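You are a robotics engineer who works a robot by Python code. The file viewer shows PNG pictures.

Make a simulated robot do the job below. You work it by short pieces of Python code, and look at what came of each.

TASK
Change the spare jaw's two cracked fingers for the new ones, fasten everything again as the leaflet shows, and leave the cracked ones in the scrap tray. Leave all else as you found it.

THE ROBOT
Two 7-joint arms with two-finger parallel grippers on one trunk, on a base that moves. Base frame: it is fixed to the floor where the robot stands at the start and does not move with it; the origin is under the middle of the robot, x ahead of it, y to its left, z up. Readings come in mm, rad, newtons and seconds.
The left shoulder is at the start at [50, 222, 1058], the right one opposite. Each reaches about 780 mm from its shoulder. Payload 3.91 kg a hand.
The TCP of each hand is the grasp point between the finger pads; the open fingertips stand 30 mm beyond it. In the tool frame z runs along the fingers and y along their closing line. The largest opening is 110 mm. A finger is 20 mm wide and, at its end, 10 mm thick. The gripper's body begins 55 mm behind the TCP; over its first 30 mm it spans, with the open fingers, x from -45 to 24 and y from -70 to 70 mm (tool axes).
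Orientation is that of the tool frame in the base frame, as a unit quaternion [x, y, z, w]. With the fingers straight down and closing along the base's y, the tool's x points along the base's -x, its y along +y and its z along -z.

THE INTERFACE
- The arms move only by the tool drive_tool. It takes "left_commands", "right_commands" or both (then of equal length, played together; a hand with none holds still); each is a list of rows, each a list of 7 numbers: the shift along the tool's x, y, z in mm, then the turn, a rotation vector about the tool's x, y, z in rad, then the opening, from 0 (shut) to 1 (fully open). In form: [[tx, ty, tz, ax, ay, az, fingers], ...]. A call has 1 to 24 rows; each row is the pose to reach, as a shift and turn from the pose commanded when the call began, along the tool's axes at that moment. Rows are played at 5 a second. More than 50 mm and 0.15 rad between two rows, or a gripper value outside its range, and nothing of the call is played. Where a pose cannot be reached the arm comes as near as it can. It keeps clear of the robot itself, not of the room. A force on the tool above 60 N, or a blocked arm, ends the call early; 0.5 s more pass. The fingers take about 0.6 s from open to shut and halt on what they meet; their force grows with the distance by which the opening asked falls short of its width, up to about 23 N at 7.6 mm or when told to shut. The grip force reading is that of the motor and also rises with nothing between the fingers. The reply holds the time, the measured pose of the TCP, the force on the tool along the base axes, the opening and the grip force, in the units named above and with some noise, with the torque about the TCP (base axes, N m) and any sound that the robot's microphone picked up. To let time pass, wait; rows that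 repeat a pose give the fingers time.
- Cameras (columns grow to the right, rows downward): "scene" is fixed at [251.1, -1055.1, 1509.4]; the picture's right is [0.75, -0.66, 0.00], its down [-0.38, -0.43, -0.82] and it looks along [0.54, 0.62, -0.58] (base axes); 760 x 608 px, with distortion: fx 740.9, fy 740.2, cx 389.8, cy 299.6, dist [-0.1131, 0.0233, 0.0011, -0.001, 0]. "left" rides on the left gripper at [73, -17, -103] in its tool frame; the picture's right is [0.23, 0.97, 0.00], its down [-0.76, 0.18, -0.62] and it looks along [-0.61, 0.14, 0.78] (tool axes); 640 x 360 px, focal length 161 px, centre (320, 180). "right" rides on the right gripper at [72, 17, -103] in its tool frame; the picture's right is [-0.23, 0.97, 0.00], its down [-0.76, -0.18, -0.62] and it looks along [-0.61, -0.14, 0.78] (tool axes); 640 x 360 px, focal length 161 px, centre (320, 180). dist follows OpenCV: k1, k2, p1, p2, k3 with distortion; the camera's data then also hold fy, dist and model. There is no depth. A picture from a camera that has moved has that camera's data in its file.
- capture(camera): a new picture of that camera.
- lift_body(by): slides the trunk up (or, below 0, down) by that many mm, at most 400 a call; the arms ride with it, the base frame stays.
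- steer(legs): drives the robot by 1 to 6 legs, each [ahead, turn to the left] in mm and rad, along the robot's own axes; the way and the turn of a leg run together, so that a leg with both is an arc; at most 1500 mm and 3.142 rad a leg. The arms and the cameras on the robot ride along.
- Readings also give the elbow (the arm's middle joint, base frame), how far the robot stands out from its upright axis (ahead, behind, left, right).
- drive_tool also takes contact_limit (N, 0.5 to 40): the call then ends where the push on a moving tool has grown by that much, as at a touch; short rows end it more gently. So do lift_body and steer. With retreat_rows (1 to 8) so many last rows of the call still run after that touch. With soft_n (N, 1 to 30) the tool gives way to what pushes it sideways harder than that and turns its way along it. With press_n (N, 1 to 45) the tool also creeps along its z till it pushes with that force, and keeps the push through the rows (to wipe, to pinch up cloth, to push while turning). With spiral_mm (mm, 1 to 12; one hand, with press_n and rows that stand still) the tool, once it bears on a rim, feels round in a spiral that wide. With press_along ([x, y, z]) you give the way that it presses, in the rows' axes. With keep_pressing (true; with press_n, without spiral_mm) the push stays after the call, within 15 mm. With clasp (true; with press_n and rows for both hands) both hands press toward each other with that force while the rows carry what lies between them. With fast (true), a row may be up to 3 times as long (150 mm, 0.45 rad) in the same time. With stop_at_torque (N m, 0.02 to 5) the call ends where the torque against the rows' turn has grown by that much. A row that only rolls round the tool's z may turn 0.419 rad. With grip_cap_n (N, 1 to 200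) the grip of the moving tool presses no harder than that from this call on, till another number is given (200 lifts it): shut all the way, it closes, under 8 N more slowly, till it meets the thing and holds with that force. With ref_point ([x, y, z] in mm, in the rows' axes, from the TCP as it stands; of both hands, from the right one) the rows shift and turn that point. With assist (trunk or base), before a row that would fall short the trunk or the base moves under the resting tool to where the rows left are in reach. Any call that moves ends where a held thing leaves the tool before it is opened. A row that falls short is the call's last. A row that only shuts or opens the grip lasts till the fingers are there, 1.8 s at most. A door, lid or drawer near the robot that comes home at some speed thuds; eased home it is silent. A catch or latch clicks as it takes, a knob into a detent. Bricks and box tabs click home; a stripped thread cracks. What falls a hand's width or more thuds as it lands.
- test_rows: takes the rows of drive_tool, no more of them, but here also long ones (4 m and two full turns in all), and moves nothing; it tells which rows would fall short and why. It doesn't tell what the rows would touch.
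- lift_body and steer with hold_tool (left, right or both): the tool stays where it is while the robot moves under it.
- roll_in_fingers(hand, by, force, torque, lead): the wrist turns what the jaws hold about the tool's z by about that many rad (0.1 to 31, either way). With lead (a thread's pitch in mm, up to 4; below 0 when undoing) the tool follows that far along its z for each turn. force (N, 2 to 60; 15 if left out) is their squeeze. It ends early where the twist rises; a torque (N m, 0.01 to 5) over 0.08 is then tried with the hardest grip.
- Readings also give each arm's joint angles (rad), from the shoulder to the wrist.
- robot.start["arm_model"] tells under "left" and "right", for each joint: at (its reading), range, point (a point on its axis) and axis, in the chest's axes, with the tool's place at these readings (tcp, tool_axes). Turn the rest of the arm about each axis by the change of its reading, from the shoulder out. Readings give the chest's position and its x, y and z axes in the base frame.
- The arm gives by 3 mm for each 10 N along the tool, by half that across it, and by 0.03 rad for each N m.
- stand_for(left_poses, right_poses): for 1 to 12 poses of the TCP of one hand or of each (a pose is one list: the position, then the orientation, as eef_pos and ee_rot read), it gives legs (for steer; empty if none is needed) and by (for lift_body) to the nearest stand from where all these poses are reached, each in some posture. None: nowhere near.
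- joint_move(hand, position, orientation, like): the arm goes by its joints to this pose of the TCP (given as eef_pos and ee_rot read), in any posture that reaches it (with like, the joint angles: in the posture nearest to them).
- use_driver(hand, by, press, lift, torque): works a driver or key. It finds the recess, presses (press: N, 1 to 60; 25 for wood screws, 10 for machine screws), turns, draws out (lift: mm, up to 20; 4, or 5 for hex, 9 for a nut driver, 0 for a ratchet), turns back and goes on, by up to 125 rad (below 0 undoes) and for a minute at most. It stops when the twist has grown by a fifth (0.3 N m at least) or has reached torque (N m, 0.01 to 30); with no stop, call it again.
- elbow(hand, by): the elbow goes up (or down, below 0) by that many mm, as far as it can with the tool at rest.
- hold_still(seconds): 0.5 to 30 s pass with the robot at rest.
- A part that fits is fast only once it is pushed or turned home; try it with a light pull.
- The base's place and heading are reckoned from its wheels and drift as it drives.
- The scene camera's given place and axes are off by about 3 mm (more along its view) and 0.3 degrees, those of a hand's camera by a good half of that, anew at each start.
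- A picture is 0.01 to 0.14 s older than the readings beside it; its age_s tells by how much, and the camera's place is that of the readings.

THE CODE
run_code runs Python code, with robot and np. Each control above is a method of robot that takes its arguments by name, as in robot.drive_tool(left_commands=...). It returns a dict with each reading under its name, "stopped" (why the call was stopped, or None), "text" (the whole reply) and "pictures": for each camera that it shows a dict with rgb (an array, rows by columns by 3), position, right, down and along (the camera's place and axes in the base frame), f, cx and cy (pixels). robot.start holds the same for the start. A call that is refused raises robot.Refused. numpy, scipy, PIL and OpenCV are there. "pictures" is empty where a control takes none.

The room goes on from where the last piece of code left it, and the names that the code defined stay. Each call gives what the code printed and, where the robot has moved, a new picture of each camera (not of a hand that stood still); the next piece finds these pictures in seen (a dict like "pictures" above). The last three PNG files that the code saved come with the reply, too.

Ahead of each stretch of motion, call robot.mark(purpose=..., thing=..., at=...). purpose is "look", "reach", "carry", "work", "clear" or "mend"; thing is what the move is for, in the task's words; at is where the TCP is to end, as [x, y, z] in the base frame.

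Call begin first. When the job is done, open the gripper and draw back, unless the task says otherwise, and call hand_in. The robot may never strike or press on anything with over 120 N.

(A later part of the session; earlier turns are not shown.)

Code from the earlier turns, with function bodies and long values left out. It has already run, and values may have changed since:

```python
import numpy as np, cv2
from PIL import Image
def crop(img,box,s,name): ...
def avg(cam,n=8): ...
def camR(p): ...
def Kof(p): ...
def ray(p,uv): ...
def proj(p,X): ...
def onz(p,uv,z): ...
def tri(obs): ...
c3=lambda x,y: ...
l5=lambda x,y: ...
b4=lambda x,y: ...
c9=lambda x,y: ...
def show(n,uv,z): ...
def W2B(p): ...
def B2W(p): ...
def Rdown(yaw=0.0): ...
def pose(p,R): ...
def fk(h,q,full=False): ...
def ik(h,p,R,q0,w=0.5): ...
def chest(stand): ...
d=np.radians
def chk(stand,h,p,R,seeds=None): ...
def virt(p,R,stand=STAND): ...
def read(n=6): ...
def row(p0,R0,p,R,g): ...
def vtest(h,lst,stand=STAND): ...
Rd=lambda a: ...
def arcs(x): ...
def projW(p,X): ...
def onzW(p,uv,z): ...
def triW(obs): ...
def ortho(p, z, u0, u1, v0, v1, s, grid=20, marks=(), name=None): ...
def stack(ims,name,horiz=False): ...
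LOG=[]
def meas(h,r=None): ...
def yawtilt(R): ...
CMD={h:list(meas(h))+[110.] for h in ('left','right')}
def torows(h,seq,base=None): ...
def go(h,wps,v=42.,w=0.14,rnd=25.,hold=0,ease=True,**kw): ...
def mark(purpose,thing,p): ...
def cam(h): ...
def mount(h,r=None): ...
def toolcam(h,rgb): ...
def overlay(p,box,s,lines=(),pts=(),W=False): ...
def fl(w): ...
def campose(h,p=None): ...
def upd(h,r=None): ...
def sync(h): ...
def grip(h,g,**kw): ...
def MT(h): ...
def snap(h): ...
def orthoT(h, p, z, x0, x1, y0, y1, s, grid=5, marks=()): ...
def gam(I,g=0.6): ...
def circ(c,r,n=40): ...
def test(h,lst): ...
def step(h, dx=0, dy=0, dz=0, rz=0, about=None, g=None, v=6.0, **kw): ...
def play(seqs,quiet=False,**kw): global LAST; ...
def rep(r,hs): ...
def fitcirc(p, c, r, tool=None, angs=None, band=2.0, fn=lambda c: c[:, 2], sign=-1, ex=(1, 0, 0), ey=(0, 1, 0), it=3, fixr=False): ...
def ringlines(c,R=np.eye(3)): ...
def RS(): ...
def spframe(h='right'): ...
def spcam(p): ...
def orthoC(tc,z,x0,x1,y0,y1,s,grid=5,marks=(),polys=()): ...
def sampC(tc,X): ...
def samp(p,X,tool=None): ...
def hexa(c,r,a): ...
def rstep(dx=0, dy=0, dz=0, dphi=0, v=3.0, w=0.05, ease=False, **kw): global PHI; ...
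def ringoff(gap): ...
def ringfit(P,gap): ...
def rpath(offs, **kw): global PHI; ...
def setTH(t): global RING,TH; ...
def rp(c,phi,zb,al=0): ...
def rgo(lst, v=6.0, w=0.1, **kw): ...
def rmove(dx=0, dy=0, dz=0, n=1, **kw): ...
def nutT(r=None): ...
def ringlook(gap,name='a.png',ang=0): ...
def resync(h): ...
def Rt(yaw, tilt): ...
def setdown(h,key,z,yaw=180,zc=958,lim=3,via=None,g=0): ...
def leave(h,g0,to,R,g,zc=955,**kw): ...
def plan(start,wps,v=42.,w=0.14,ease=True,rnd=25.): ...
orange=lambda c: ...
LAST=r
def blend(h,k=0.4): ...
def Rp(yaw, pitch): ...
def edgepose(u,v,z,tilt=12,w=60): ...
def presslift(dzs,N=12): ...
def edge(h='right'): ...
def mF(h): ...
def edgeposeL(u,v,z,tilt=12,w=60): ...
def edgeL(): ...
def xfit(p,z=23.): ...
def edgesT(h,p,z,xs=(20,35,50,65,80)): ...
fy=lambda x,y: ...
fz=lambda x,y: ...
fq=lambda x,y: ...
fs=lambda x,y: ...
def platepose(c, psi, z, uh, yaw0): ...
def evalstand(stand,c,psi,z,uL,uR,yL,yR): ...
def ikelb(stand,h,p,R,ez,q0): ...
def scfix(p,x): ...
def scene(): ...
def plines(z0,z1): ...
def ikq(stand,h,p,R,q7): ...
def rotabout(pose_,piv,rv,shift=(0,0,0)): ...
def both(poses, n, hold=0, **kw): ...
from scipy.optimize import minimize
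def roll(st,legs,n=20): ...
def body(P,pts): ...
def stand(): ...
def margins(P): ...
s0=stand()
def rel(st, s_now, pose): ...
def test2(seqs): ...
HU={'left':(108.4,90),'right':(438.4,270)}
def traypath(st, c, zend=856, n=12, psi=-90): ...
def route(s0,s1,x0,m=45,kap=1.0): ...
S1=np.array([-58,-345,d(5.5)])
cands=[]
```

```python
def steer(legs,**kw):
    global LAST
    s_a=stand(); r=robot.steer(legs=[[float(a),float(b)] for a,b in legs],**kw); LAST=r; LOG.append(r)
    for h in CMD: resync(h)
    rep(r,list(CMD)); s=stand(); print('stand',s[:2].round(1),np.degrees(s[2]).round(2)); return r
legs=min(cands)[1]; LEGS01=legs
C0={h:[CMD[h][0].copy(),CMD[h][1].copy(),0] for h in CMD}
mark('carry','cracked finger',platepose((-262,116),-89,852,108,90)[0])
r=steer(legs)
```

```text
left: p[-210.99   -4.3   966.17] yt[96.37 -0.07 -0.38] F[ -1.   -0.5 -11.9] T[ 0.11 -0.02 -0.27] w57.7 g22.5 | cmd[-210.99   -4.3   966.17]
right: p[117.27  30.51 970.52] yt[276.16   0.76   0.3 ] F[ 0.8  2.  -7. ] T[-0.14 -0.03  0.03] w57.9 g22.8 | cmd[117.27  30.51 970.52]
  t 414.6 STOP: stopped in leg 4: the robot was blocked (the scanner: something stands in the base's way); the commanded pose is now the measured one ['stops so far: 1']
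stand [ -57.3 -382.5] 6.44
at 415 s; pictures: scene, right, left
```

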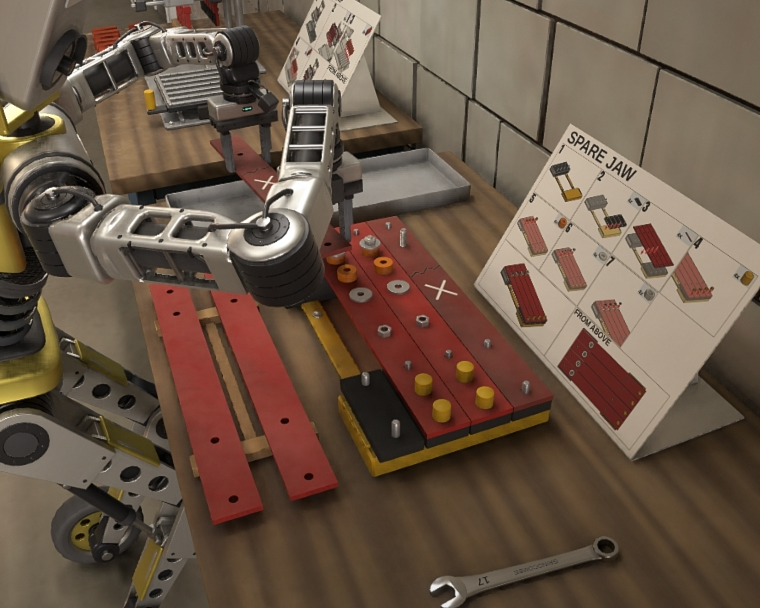

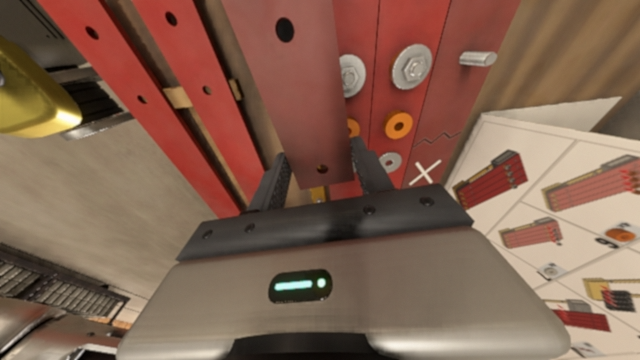

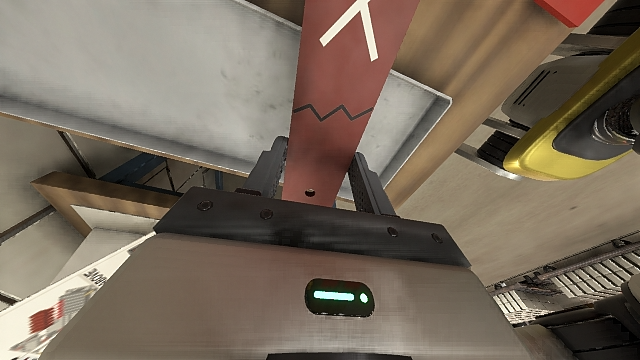

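```python
pl=snap('left'); pr=snap('right')
print(LAST['text'][-600:])
mk=[(65.5,59,17),(65.5,118,17)]
a=ortho(pr,896.5,-20,160,20,220,4,20,marks=mk)[0]
b=ortho(pr,845,-40,140,-250,-50,4,20,marks=[(1,-110,5.5),(66.5,-110,5.5),(1,-200,5.5),(66.5,-200,5.5)])[0]
stack([a,b],'a.png',True)
ortho(pl,850,-380,-100,-200,420,2,20,name='b.png')
s0=stand(); print(s0)
```

```text
7.0]
right_ft_torque: [0.02, 0.14, 0.03]
right_width: 57.9
right_gripper_force: 22.8
right_joint angles: [1.702, 0.946, -1.398, 1.979, -1.396, 1.805, -0.508]
right_elbow: [605.6, -481.1, 1092.9]
trunk travel left (down, up): [-307.0, 175.0]
robot x, y, heading: [468.1, 15.1, -0.215]
stands out: [452.0, 293.0, 439.0, 517.0]
chest position: [472.3, 13.4, 1065.2]
chest axes: [[0.9768, -0.2142, -0.0012], [0.2142, 0.9768, 0.0], [0.0011, -0.0003, 1.0]]
stops so far: 1
stopped in leg 4: the robot was blocked (the scanner: something stands in the base's way); the commanded pose is now the measured one
[ -57.34 -382.49    0.11]
at 415 s; pictures: a.png, b.png
```

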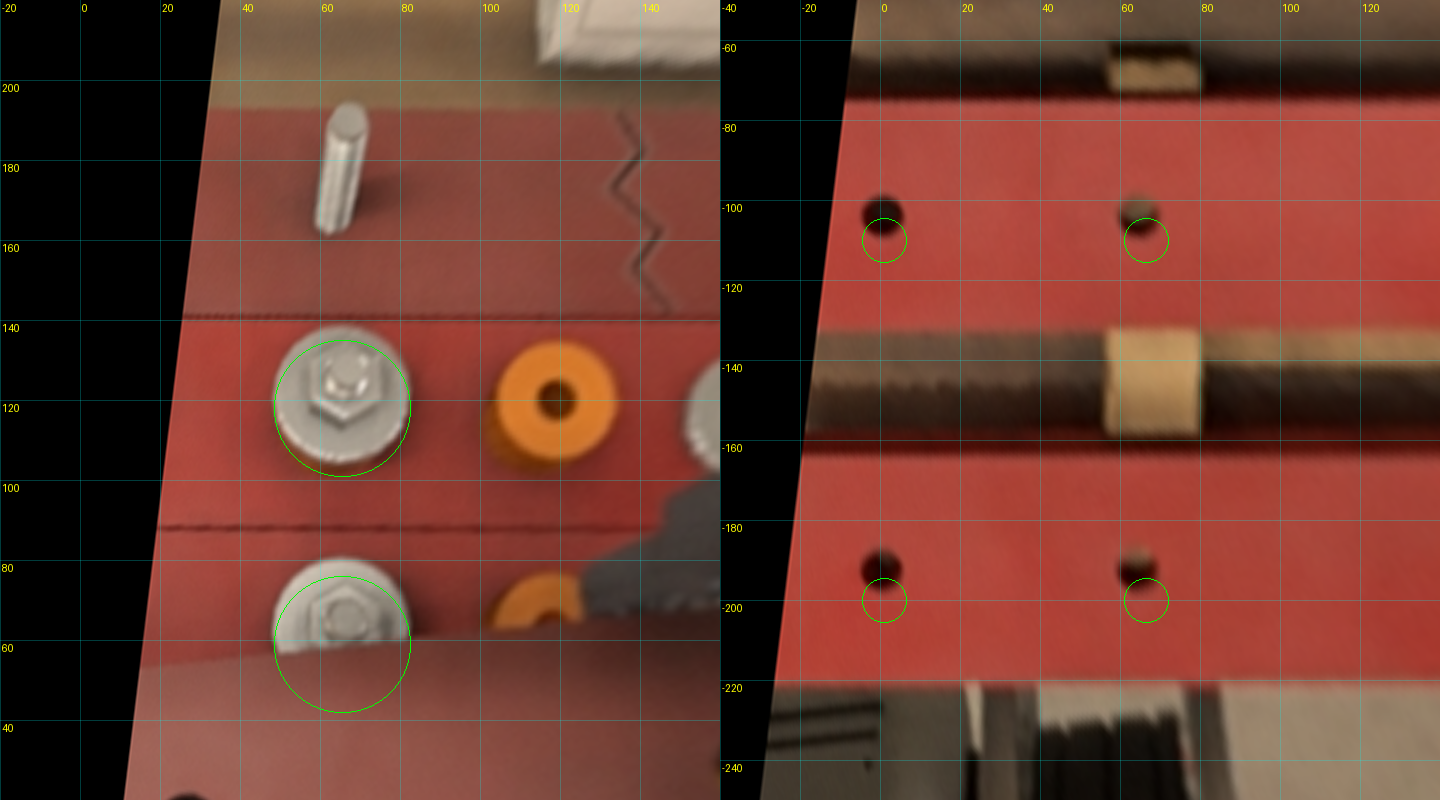

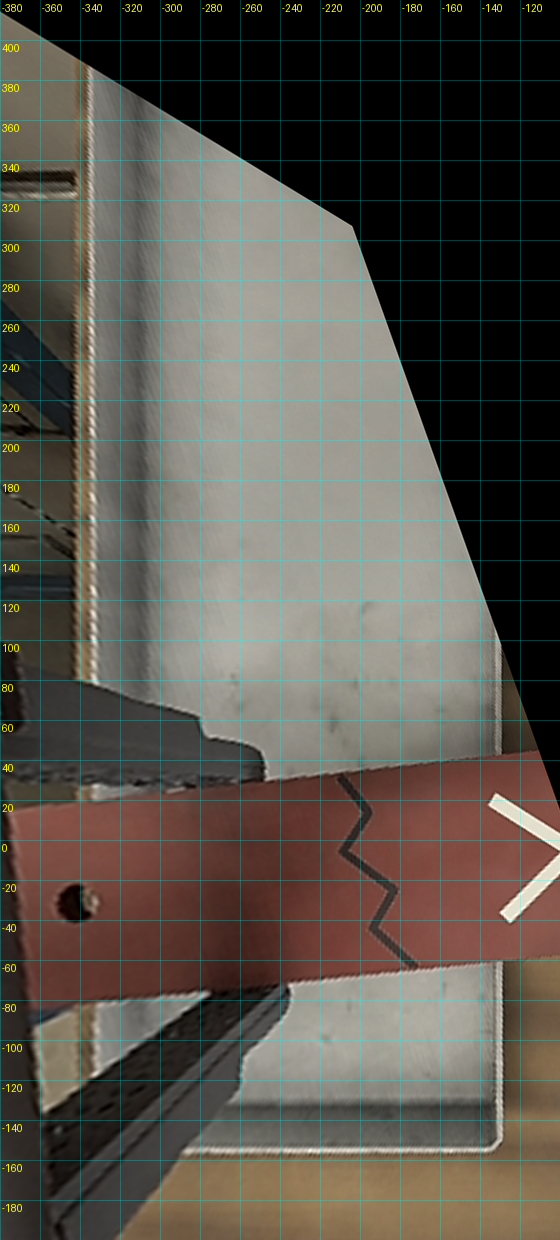

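```python
def heldpose():
    a,b=CMD['left'][0],CMD['right'][0]; e=(b-a)[:2]; L=np.linalg.norm(e); e/=L
    return a[:2]+e*(220-HU['left'][0]),np.degrees(np.arctan2(e[1],e[0])),L
def rigid(c,psi,dz=0,base=None):
    # both hands moved rigidly with the plate so that its centre is at c and it lies along psi
    base=base or (heldpose(),{h:CMD[h][:2] for h in CMD}); (c0,p0,L),H=base
    return {h:rotabout(H[h],np.r_[c0,0],[0,0,d(psi-p0)],np.r_[np.array(c)-c0,dz]) for h in H}
def tpath(c,psi,dz,n=12):
    c0,p0,L=heldpose(); out={h:[] for h in CMD}
    for k in np.arange(1,n+1)/n:
        kk=min(1,k/.8); q=rigid(c0+(np.array(c)-c0)*kk,p0+(psi-p0)*kk,dz*np.clip((k-.7)/.3,0,1))
        for h in q: out[h].append(q[h])
    return out
print(heldpose())
for c,psi in [((-262,108),-89),((-262,104),-87),((-255,106),-88),((-245,106),-88),((-235,106),-87),((-220,106),-87),((-190,106),-89),((-190,112),-89)]:
    t=test2(tpath(c,psi,-112)); print(c,psi,t[:330])
```

```text
(array([-100.01,    7.47]), np.float64(6.053584325402889), np.float64(330.09902576176455))
(-262, 108) -89 left hand would fall short: row 10, 11 (row 10: the arm would meet the other arm; short by 11.0 mm and 0.035 rad; another posture of the arm reaches the last pose; with assist the robot looks for a place from which the rows are in reach)
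right hand would fall short: row 10 (row 10: the arm would meet the other arm; short by 24.0
(-262, 104) -87 left hand would fall short: row 10, 11 (row 10: the arm would meet the other arm; short by 11.0 mm and 0.035 rad; another posture of the arm reaches the last pose; with assist the robot looks for a place from which the rows are in reach)
right hand would fall short: row 11 (row 11: the arm would meet the other arm; short by 12.0
(-255, 106) -88 left hand would fall short: row 11 (row 11: the arm would meet the other arm; short by 23.0 mm and 0.0 rad; another posture of the arm reaches the last pose; with assist the robot looks for a place from which the rows are in reach)
right hand would fall short: row 10, 11 (row 10: the arm would meet the other arm; short by 11.0 m
(-245, 106) -88 left hand would fall short: row 11 (row 11: the arm would meet the other arm; short by 23.0 mm and 0.0 rad; another posture of the arm reaches the last pose; with assist the robot looks for a place from which the rows are in reach)
right hand would fall short: row 10, 11, 12 (row 10: the arm would meet the other arm; short by 5.
(-235, 106) -87 every row is in reach
(-220, 106) -87 every row is in reach
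(-190, 106) -89 every row is in reach
(-190, 112) -89 left hand would fall short: row 10, 11, 12 (row 10: the arm is stretched; short by 12.0 mm and 0.035 rad; no clear posture reaches the last pose from here; it does with the base 100.0 mm ahead and 0.0 to the left; it does with the tool turned by [-0.07, -0.244, 0.0] rad about the base axes; with assist the robot looks for a plac
at 415 s; pictures: scene
```

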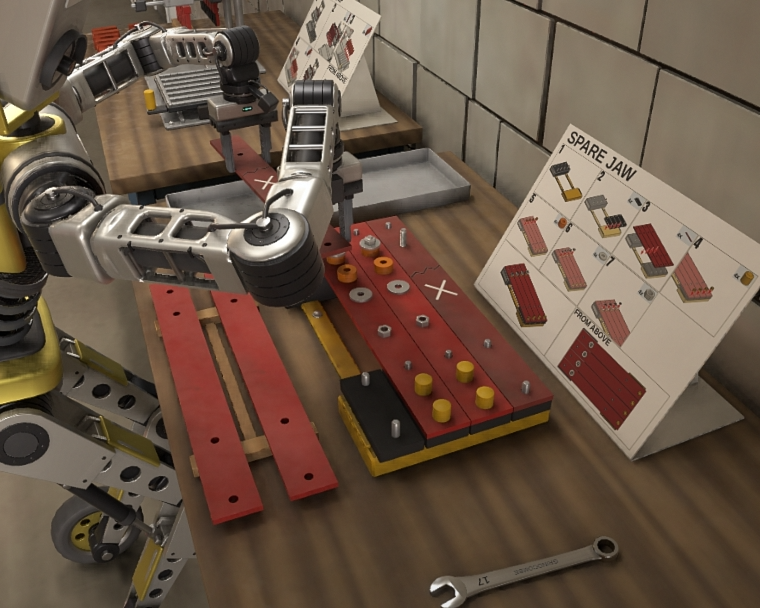

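```python
def tpath_from(st,c,psi,dz,n=12):
    s=stand(); c1=rel(st,s,(np.r_[c,0.],np.eye(3)))[0][:2]; return tpath(c1,psi+np.degrees(s[2]-st[2]),dz,n)
def short(t): return 'ok' if t.startswith('every') else ('ARM' if 'other arm' in t else t[:5]+t[t.find('(row')+8:][:22])
s=stand()
for L,T in [(0,-3),(0,-5),(0,-7),(0,-9),(15,-5),(20,-7),(30,-7)]:
    S=roll(s,[(L,d(T))])[-1]
    print(L,T,S[:2].round(),[short(test2(tpath_from(S,c,psi,-112))) for c,psi in [((-270,110),-89),((-262,110),-88),((-262,120),-88),((-255,110),-89),((-245,110),-89),((-190,110),-89),((-190,125),-89)]])
```

```text
0 -3 [ -57. -382.] ['ARM', 'ok', 'ARM', 'ARM', 'ok', 'ok', 'ARM']
0 -5 [ -57. -382.] ['ok', 'ok', 'ARM', 'ok', 'ok', 'ok', 'ok']
0 -7 [ -57. -382.] ['right joint 2 at its end (1', 'ok', 'ok', 'ok', 'ok', 'ok', 'ok']
0 -9 [ -57. -382.] ['right joint 2 at its end (1', 'right joint 2 at its end (1', 'right joint 2 at its end (1', 'right joint 2 at its end (1', 'ok', 'ok', 'ok']
15 -5 [ -58. -368.] ['ok', 'ok', 'ok', 'ok', 'ok', 'ok', 'ok']
20 -7 [ -58. -363.] ['right joint 2 at its end (1', 'ok', 'ok', 'ok', 'ok', 'ok', 'ok']
30 -7 [ -59. -353.] ['right joint 2 at its end (1', 'right joint 2 at its end (1', 'ok', 'ok', 'ok', 'ok', 'ok']
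at 415 s; pictures: scene
```

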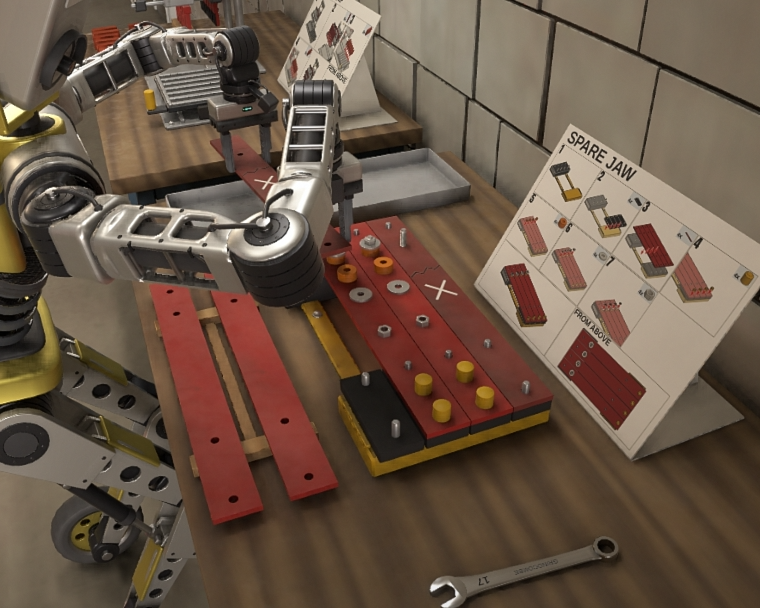

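```python
mark('carry','cracked finger',platepose((-260,110),-88.5,854,108,90)[0])
r=steer([(0,d(-5.3))])
pl=snap('left'); pr=snap('right')
a=ortho(pr,896.5,-20,160,20,220,3,20,marks=mk)[0]
b=ortho(pl,850,-380,-100,-200,100,2,20)[0]
stack([a,b],'a.png',True)
print(heldpose())
for c,psi in [((-268,110),-89),((-262,110),-88.5),((-258,112),-88.5),((-255,110),-89)]:
    print(c,psi,short(test2(tpath(c,psi,-114))))
```

```text
left: p[-173.62    8.53  966.72] yt[90.96 -0.2  -0.59] F[  0.2   0.1 -12. ] T[ 0.02 -0.03 -0.34] w57.7 g23.3 | cmd[-173.62    8.53  966.72]
right: p[155.95  12.86 970.71] yt[270.81   0.86  -0.06] F[-0.3  0.5 -5.5] T[-0.04  0.07  0.02] w57.9 g23.0 | cmd[155.95  12.86 970.71]
  t 415.7  ['stops so far: 1']
stand [ -57.5 -382.3] 1.01
(array([-62.03,  10.  ]), np.float64(0.752479693687661), np.float64(329.5968882209417))
(-268, 110) -89 ok
(-262, 110) -88.5 ok
(-258, 112) -88.5 ok
(-255, 110) -89 ok
at 416 s; pictures: scene, right, left, a.png
```

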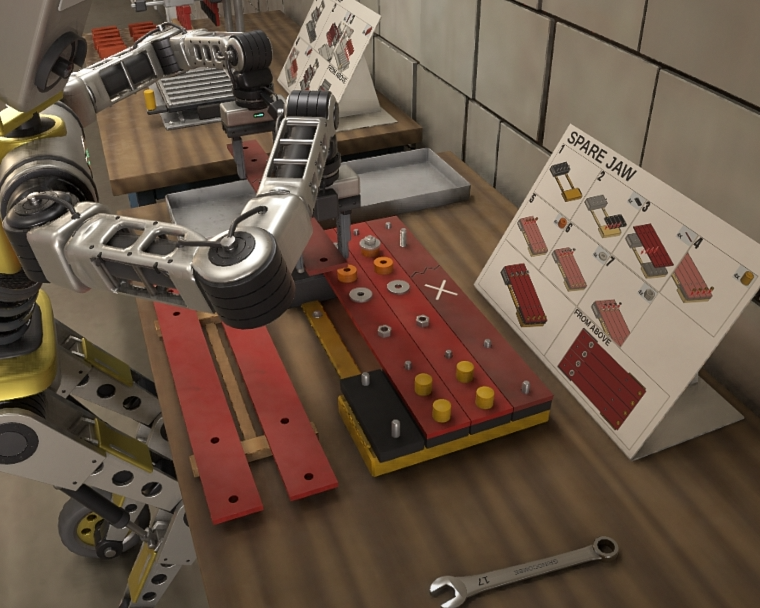

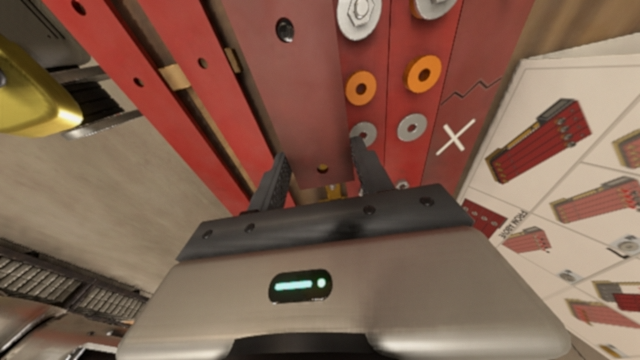

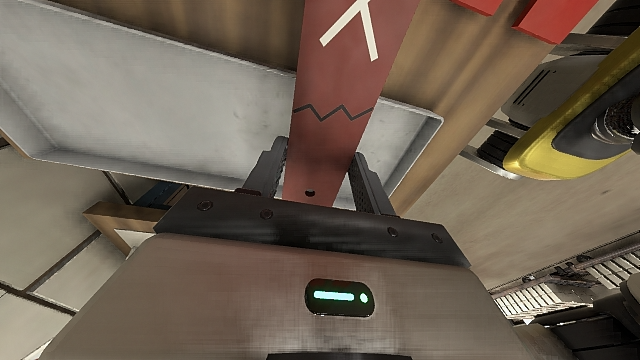

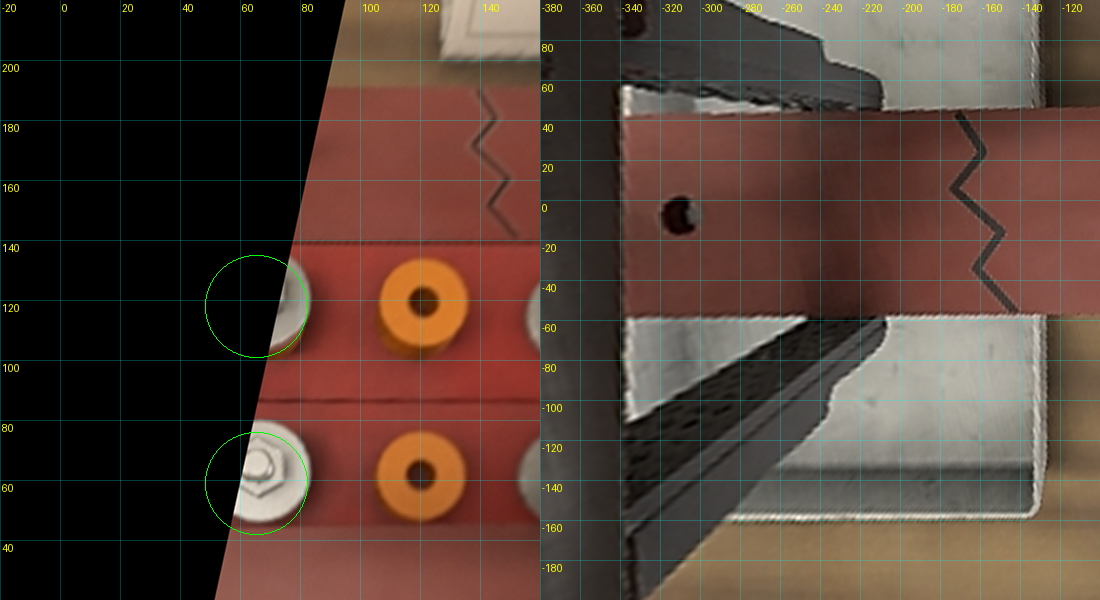

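```python
def trap(n,a=4):
    w=np.minimum(1,np.minimum(np.arange(1,n+1),np.arange(n,0,-1))/(a+.5)); return np.cumsum(w)/w.sum()
def swing(c,psi,dz,n=24,z0=.6,**kw):
    base=(heldpose(),{h:CMD[h][:2] for h in CMD}); c0,p0,L=base[0]; seq={h:[] for h in CMD}
    for k in trap(n):
        kz=np.clip((k-z0)/(1-z0),0,1); kz=kz*kz*(2-kz) if z0>0 else k
        q=rigid(c0+(np.array(c)-c0)*k,p0+(psi-p0)*k,dz*kz,base)
        for h in q: seq[h].append((q[h][0],q[h][1],CMD[h][2]))
    return seq
seq=swing((-264,111),-88.8,-55)
t=robot.test_rows(**{h+'_commands':torows(h,s) for h,s in seq.items()})['text']; print(t)
if t.startswith('every'):
    r=play(seq)
    pl=snap('left'); pr=snap('right')
    a=ortho(pr,850,-380,-100,-200,60,2.5,20)[0]; b=ortho(pl,850,-380,-100,160,440,2.5,20)[0]
    stack([a,b],'a.png',True)
```

```text
every row is in reach
left: p[-268.53  222.87  909.59] yt[ 1.73 -0.56  0.15] F[ -2.    1.4 -12.4] T[-0.01 -0.04 -0.4 ] w57.7 g23.0 | cmd[-266.34  222.58  911.72]
right: p[-260.18 -106.44  916.37] yt[181.47  -0.05  -0.96] F[ 0.3 -2.8 -5.3] T[-0.02  0.03  0.14] w57.9 g23.6 | cmd[-259.43 -106.95  915.71]
  t 420.9  ['stops so far: 1']
at 421 s; pictures: scene, right, left, a.png
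```

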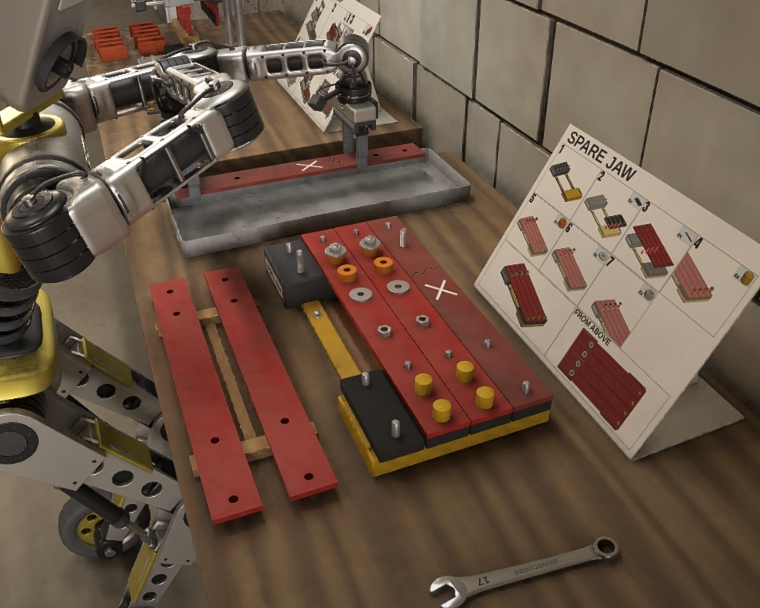

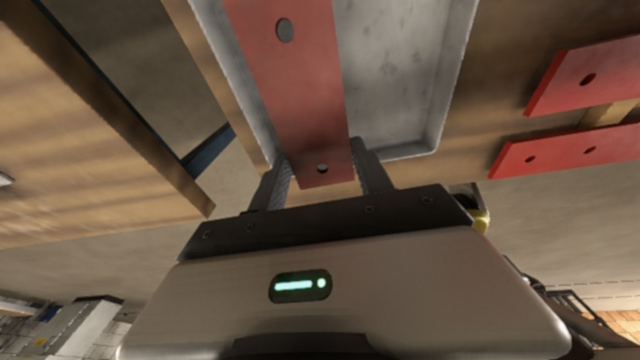

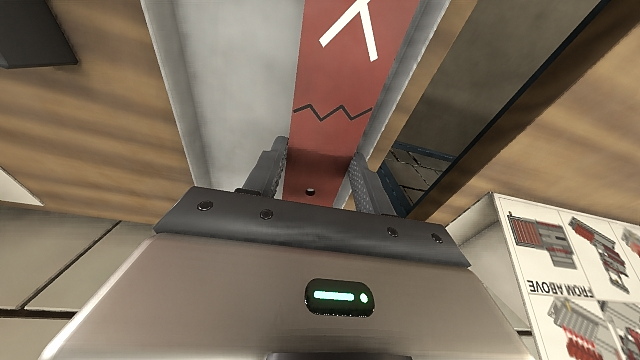

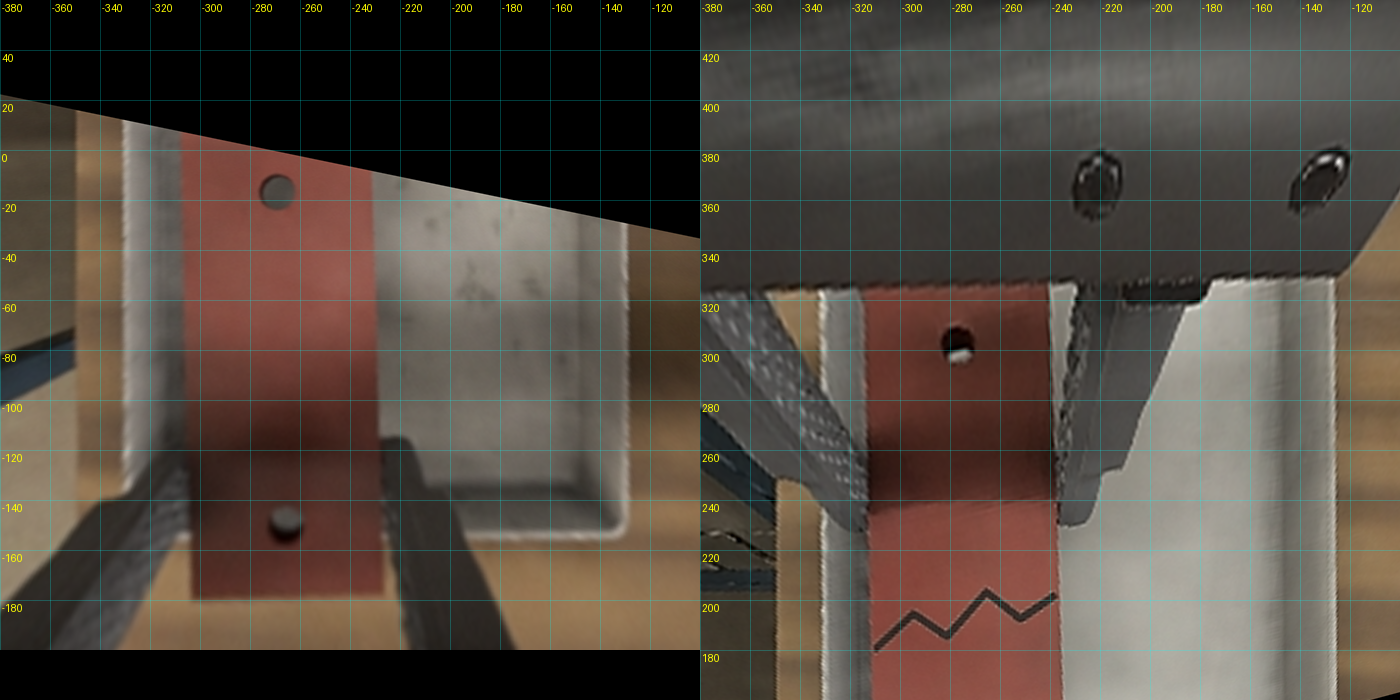

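```python
def shift2(dl,dr,n,prof=None,hold=0,g=None,**kw):
    D={'left':np.array(dl,float),'right':np.array(dr,float)}
    ks=list(trap(n,2) if prof is None else prof)+[1.]*hold
    return play({h:[(CMD[h][0]+k*D[h],CMD[h][1],CMD[h][2] if g is None else g) for k in ks] for h in CMD},**kw)
mark('carry','cracked finger',[-267,222,852])
r=shift2([0,0,-48],[0,0,-54],6)
r=shift2([0,0,-16],[0,0,-16],7,prof=np.arange(1,8)/7,contact_limit=6)
```

```text
left: p[-266.71  222.84  862.43] yt[ 1.63 -0.39  0.49] F[ -2.1   4.  -13.2] T[ 0.1  -0.13 -0.45] w57.7 g22.7 | cmd[-266.34  222.58  863.72]
right: p[-259.99 -107.11  863.45] yt[181.2   -0.28  -0.73] F[ 1.1 -1.6 -6.5] T[0.06 0.1  0.06] w57.9 g23.1 | cmd[-259.43 -106.95  861.71]
  t 422.4  ['stops so far: 1']
left: p[-267.17  223.06  856.15] yt[ 1.72 -0.36  0.38] F[-0.2  2.1 -9.2] T[ 0.11 -0.15 -0.41] w57.7 g23.1 | cmd[-266.34  222.58  856.16]
right: p[-260.52 -106.26  854.73] yt[181.27  -0.22  -0.47] F[ 1.2 -2.5 -7. ] T[0.05 0.1  0.06] w57.9 g23.0 | cmd[-259.43 -106.95  854.73]
  t 424.2 STOP: stopped in row 6 (left hand): the force on the tool changed by as much as was asked; the commanded pose now lies on the row's line, as far along as th ['stops so far: 1']
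at 424 s; pictures: scene, right, left
```

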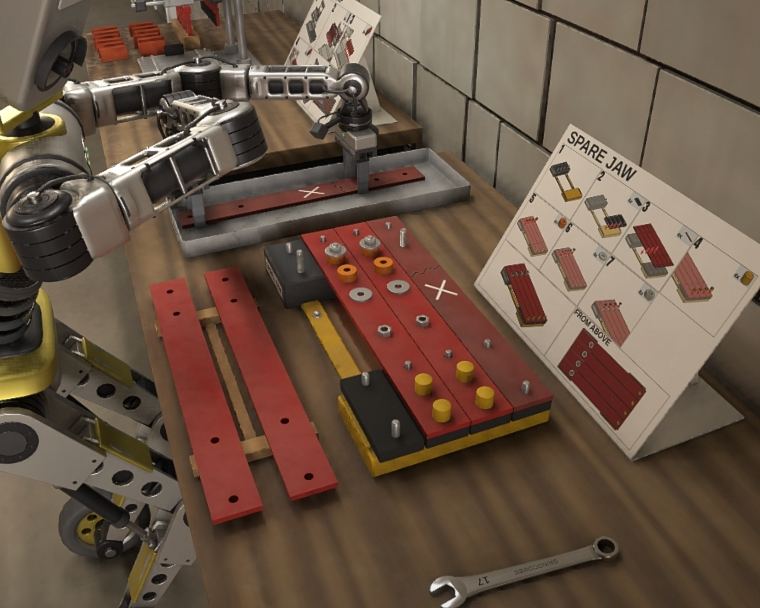

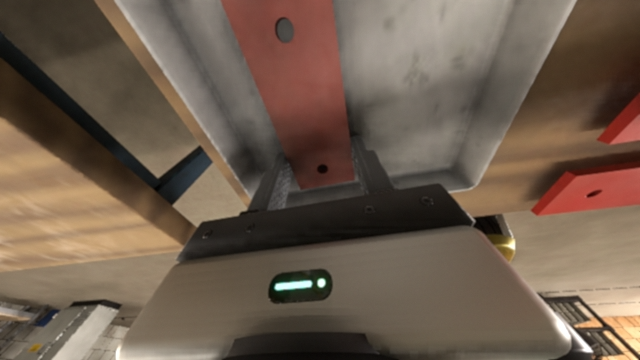

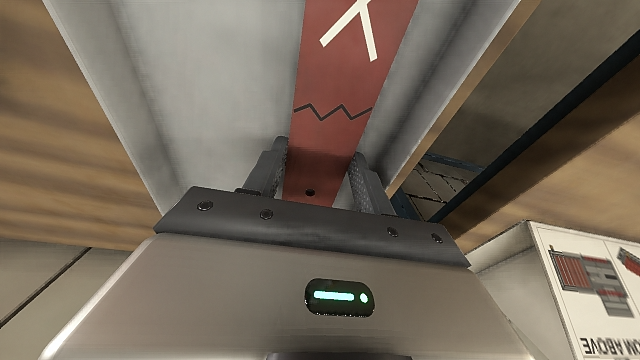

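```python
def edgeposeL0(u,v,z,tilt=12,w=60):
    R=Rt(0,-tilt); return np.array([u,v,z])-R@np.array([0,w/2,30]),R
print(edgeposeL(-33,177,873.5),edgeposeL0(-33,177,873.5))
S4=np.array([240,-368,0.]); s=stand()
up=lambda h,z:(np.r_[CMD[h][0][:2],z],CMD[h][1])
Lp=[edgeposeL0(-42,177,940),edgeposeL0(-42,177,873),edgeposeL0(-15,177,873),(np.array([-30,177,960.]),Rd(20)),(np.array([265,177,960.]),Rp(90,2)),(np.array([265,177,909.]),Rp(90,2)),(np.array([102,177,910.]),Rp(90,4.8)),(np.array([102,100,965.]),Rd(90))]
Rp_=[edgepose(482,177,940),edgepose(482,177,872),edgepose(455,177,872),edgepose(455,177,892),edgepose(455,177,892),(np.array([440,177,914.]),Rp(270,2.3)),(np.array([440,177,940.]),Rp(270,4.8)),(np.array([440,100,965.]),Rd(270))]
print(test2({'left':[up('left',950)]+[rel(S4,s,x) for x in Lp],'right':[up('right',950)]+[rel(S4,s,x) for x in Rp_]}))
print(ikq((240,-368,0,1064),'left',*edgeposeL0(-42,177,873),0))
for x0 in ([-3,0,-.85,-.85,3.6,0,.76,.83],[-3,-.3,1,-.6,3,.9],[-.8,.8,-3.6,0,.85,-.85,3,0],[-3.6,0,.9,-.9,3,0,.9,.9]):
    legs,c,ok=route(s,S4,np.array(x0,float)); P=roll(s,legs)
    print(np.round(legs,2).tolist(),round(c),ok,np.round(margins(P)),P[:,1].min().round(),np.degrees(abs(P[:,2]).max()).round())
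```

```text
(array([ -9.89, 177.  , 909.08]), array([[ 0.  ,  0.98,  0.21],
       [ 1.  , -0.  ,  0.  ],
       [ 0.  ,  0.21, -0.98]])) (array([ -9.89, 177.  , 909.08]), array([[ 0.  , -0.98,  0.21],
       [-1.  ,  0.  ,  0.  ],
       [ 0.  , -0.21, -0.98]]))
every row is in reach
(np.float64(0.6275222633699814), np.float64(1.126422830107126), np.float64(-2.6426920868526484))
[[-227.94, -0.0], [-89.11, -0.89], [382.1, 0.0], [87.34, 0.87]] 1316 True [69. 62.] -690.0 50.0
[[-345.78, -0.0], [137.76, -1.38], [364.13, 1.36]] 1669 True [100.  62.] -729.0 78.0
[[-224.22, 0.68], [-379.0, -0.0], [69.71, -0.7], [448.17, 0.0]] 1534 True [100.  42.] -880.0 40.0
[[-323.34, -0.0], [89.13, -0.89], [286.45, -0.0], [87.37, 0.87]] 1316 True [69. 62.] -707.0 50.0
at 424 s; pictures: scene
```

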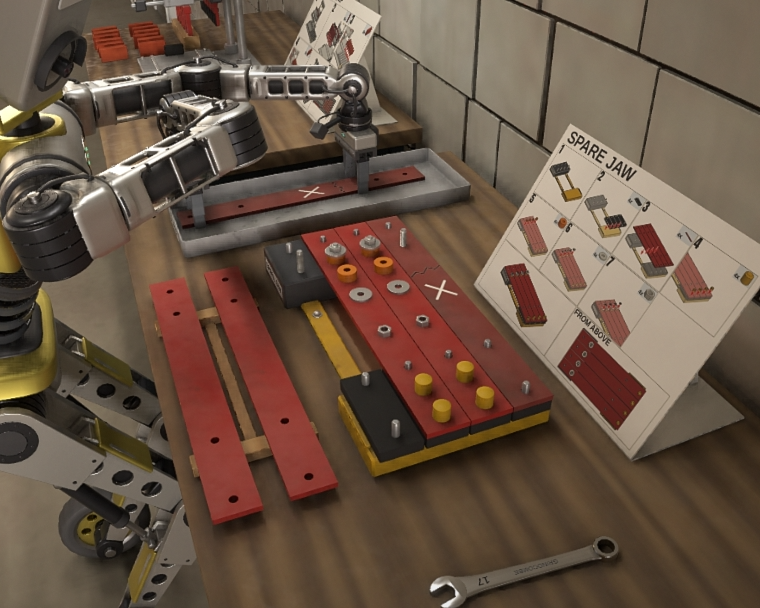

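```python
def go2(wl,wr,v=42.,w=0.14,rnd=25.,hold=0,dry=False,**kw):
    a=plan(CMD['left'],wl,v,w,True,rnd) if wl else None; b=plan(CMD['right'],wr,v,w,True,rnd) if wr else None
    seq={h:s for h,s in (('left',a),('right',b)) if s}; n=max(len(s) for s in seq.values())+hold
    seq={h:list(s)+[s[-1]]*(n-len(s)) for h,s in seq.items()}
    if dry: return n,robot.test_rows(**{h+'_commands':torows(h,s[-1::-int(np.ceil(n/24))][::-1]) for h,s in seq.items()})['text']
    return play(seq,**kw)
preL=rel(S4,s,edgeposeL0(-42,177,938)); preR=rel(S4,s,edgepose(482,177,938))
pL,pR=CMD['left'][0].copy(),CMD['right'][0].copy()
wl=[([pL[0],pL[1],935],None,68),(preL[0],preL[1],60)]
wr=[([pR[0],pR[1],965],None,68),(preR[0],preR[1],60)]
n,t=go2(wl,wr,dry=True); print(n,t)
if t.startswith('every'):
    mark('clear','cracked finger',preL[0])
    play({h:[(CMD[h][0],CMD[h][1],68)] for h in CMD})
    r=go2(wl,wr,v=40)
    ps=scene(); Image.fromarray(ps['rgb'][120:330,140:500]).resize((1440,840),Image.LANCZOS).save('a.png')
```

```text
16 right hand would fall short: row 3 (row 3: the arm would meet the other arm; short by 3.0 mm and 0.0 rad; another posture of the arm reaches the last pose; with assist the robot looks for a place from which the rows are in reach)
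at 424 s; pictures: scene
```

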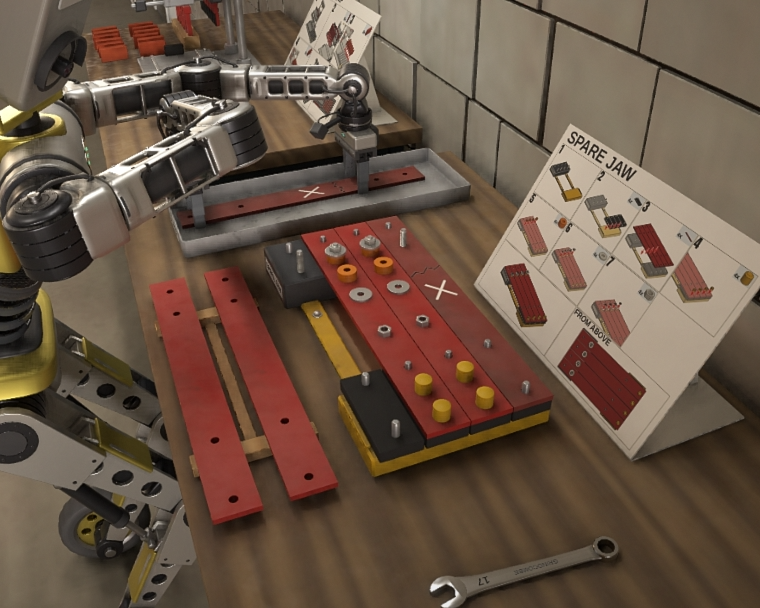

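```python
wl=[([pL[0],pL[1],900],None,68),(preL[0],preL[1],60)]
wr=[([pR[0]+3,pR[1],900],None,68),([-120,-50,968],None,60),(preR[0],preR[1],60)]
n,t=go2(wl,wr,dry=True); print(n,t)
if t.startswith('every'):
    mark('clear','cracked finger',preL[0])
    play({h:[(CMD[h][0],CMD[h][1],68)] for h in CMD})
    r=go2(wl,wr,v=42)
    ps=scene(); Image.fromarray(ps['rgb'][120:330,140:500]).resize((1440,840),Image.LANCZOS).save('a.png')
```

```text
15 every row is in reach
left: p[-266.88  222.94  855.  ] yt[ 1.67 -0.36  0.38] F[ 0.1 -0.2 -0.3] T[ 0.01 -0.02  0.01] w67.7 g0.1 | cmd[-266.34  222.58  856.16]
right: p[-260.06 -106.6   854.65] yt[181.27  -0.24  -0.5 ] F[-0.2  1.1  0.3] T[ 0.04  0.   -0.01] w67.9 g0.1 | cmd[-259.43 -106.95  854.73]
  t 425.7  ['stops so far: 1']
left: p[-326.33  156.05  973.37] yt[ 1.   11.9   0.29] F[-0.1  0.8  1.7] T[ 0.   -0.01  0.02] w59.5 g0.2 | cmd[-325.38  156.63  973.58]
right: p[153.85 163.85 972.61] yt[181.31 -11.9   -0.24] F[-0.2 -0.8  0.2] T[ 0.05 -0.02  0.03] w59.5 g0.1 | cmd[152.33 165.06 973.58]
  t 429.2  ['stops so far: 1']
at 429 s; pictures: scene, right, left, a.png
```

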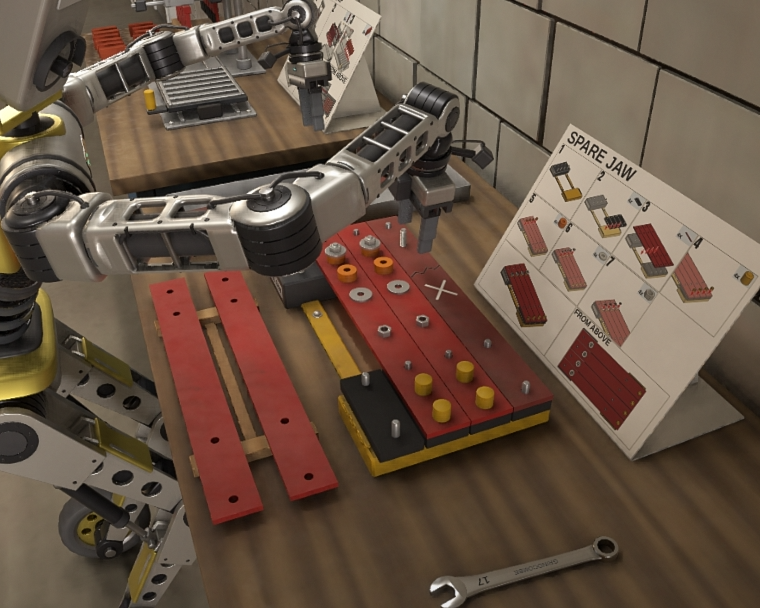

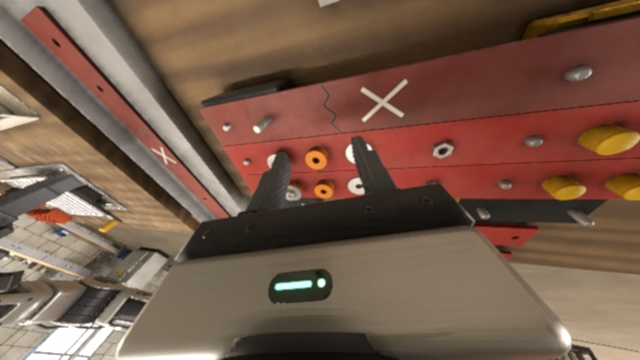

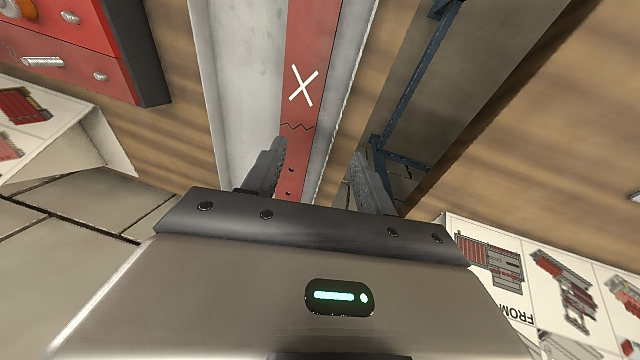

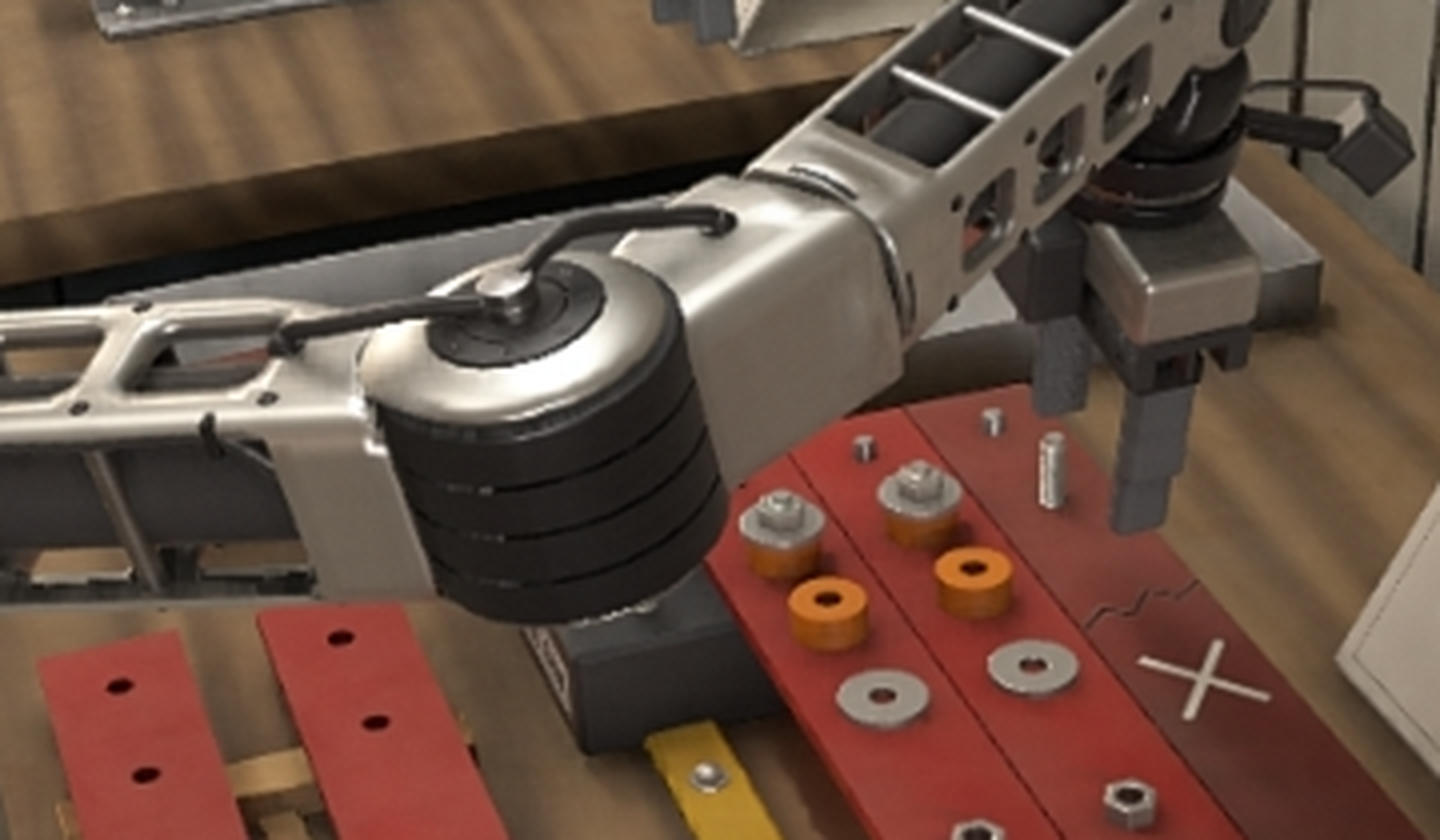

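```python
s=stand(); T1STAND=s.copy()
legs,c,ok=route(s,S4,np.array([-3.6,0,.9,-.9,3,0,.9,.9])); print(np.round(legs,2).tolist(),ok)
mark('reach','cracked finger',edgepose(482,177,872)[0])
r=steer(legs)
pl=snap('left'); pr=snap('right')
a=ortho(pl,877.6,-70,110,90,230,4,20,marks=[(0,177.4,5),(65.5,177.4,5),(0,118.3,5)])[0]
b=ortho(pr,877.6,330,510,90,230,4,20,marks=[(352.5,177.4,5),(452.3,177.4,5),(352.5,118.3,5)])[0]
stack([a,b],'a.png',True)
```

```text
[[-321.87, -0.0], [89.16, -0.89], [286.54, -0.0], [87.39, 0.87]] True
left: p[430.52 132.76 972.57] yt[313.55   8.36  -8.71] F[-0.   0.4  0.6] T[-0.01 -0.04  0.  ] w59.5 g0.1 | cmd[430.52 132.76 972.57]
right: p[ 759.09 -214.52  972.97] yt[133.7   -8.15   8.68] F[-0.7  0.6 -0.4] T[ 0.03 -0.02 -0.02] w59.5 g0.1 | cmd[ 759.09 -214.52  972.97]
  t 437.8 STOP: stopped in leg 4: the robot was blocked (the scanner: something stands in the base's way); the commanded pose is now the measured one ['stops so far: 2']
stand [ 213.1 -430.6] -46.4
at 438 s; pictures: scene, right, left, a.png
```

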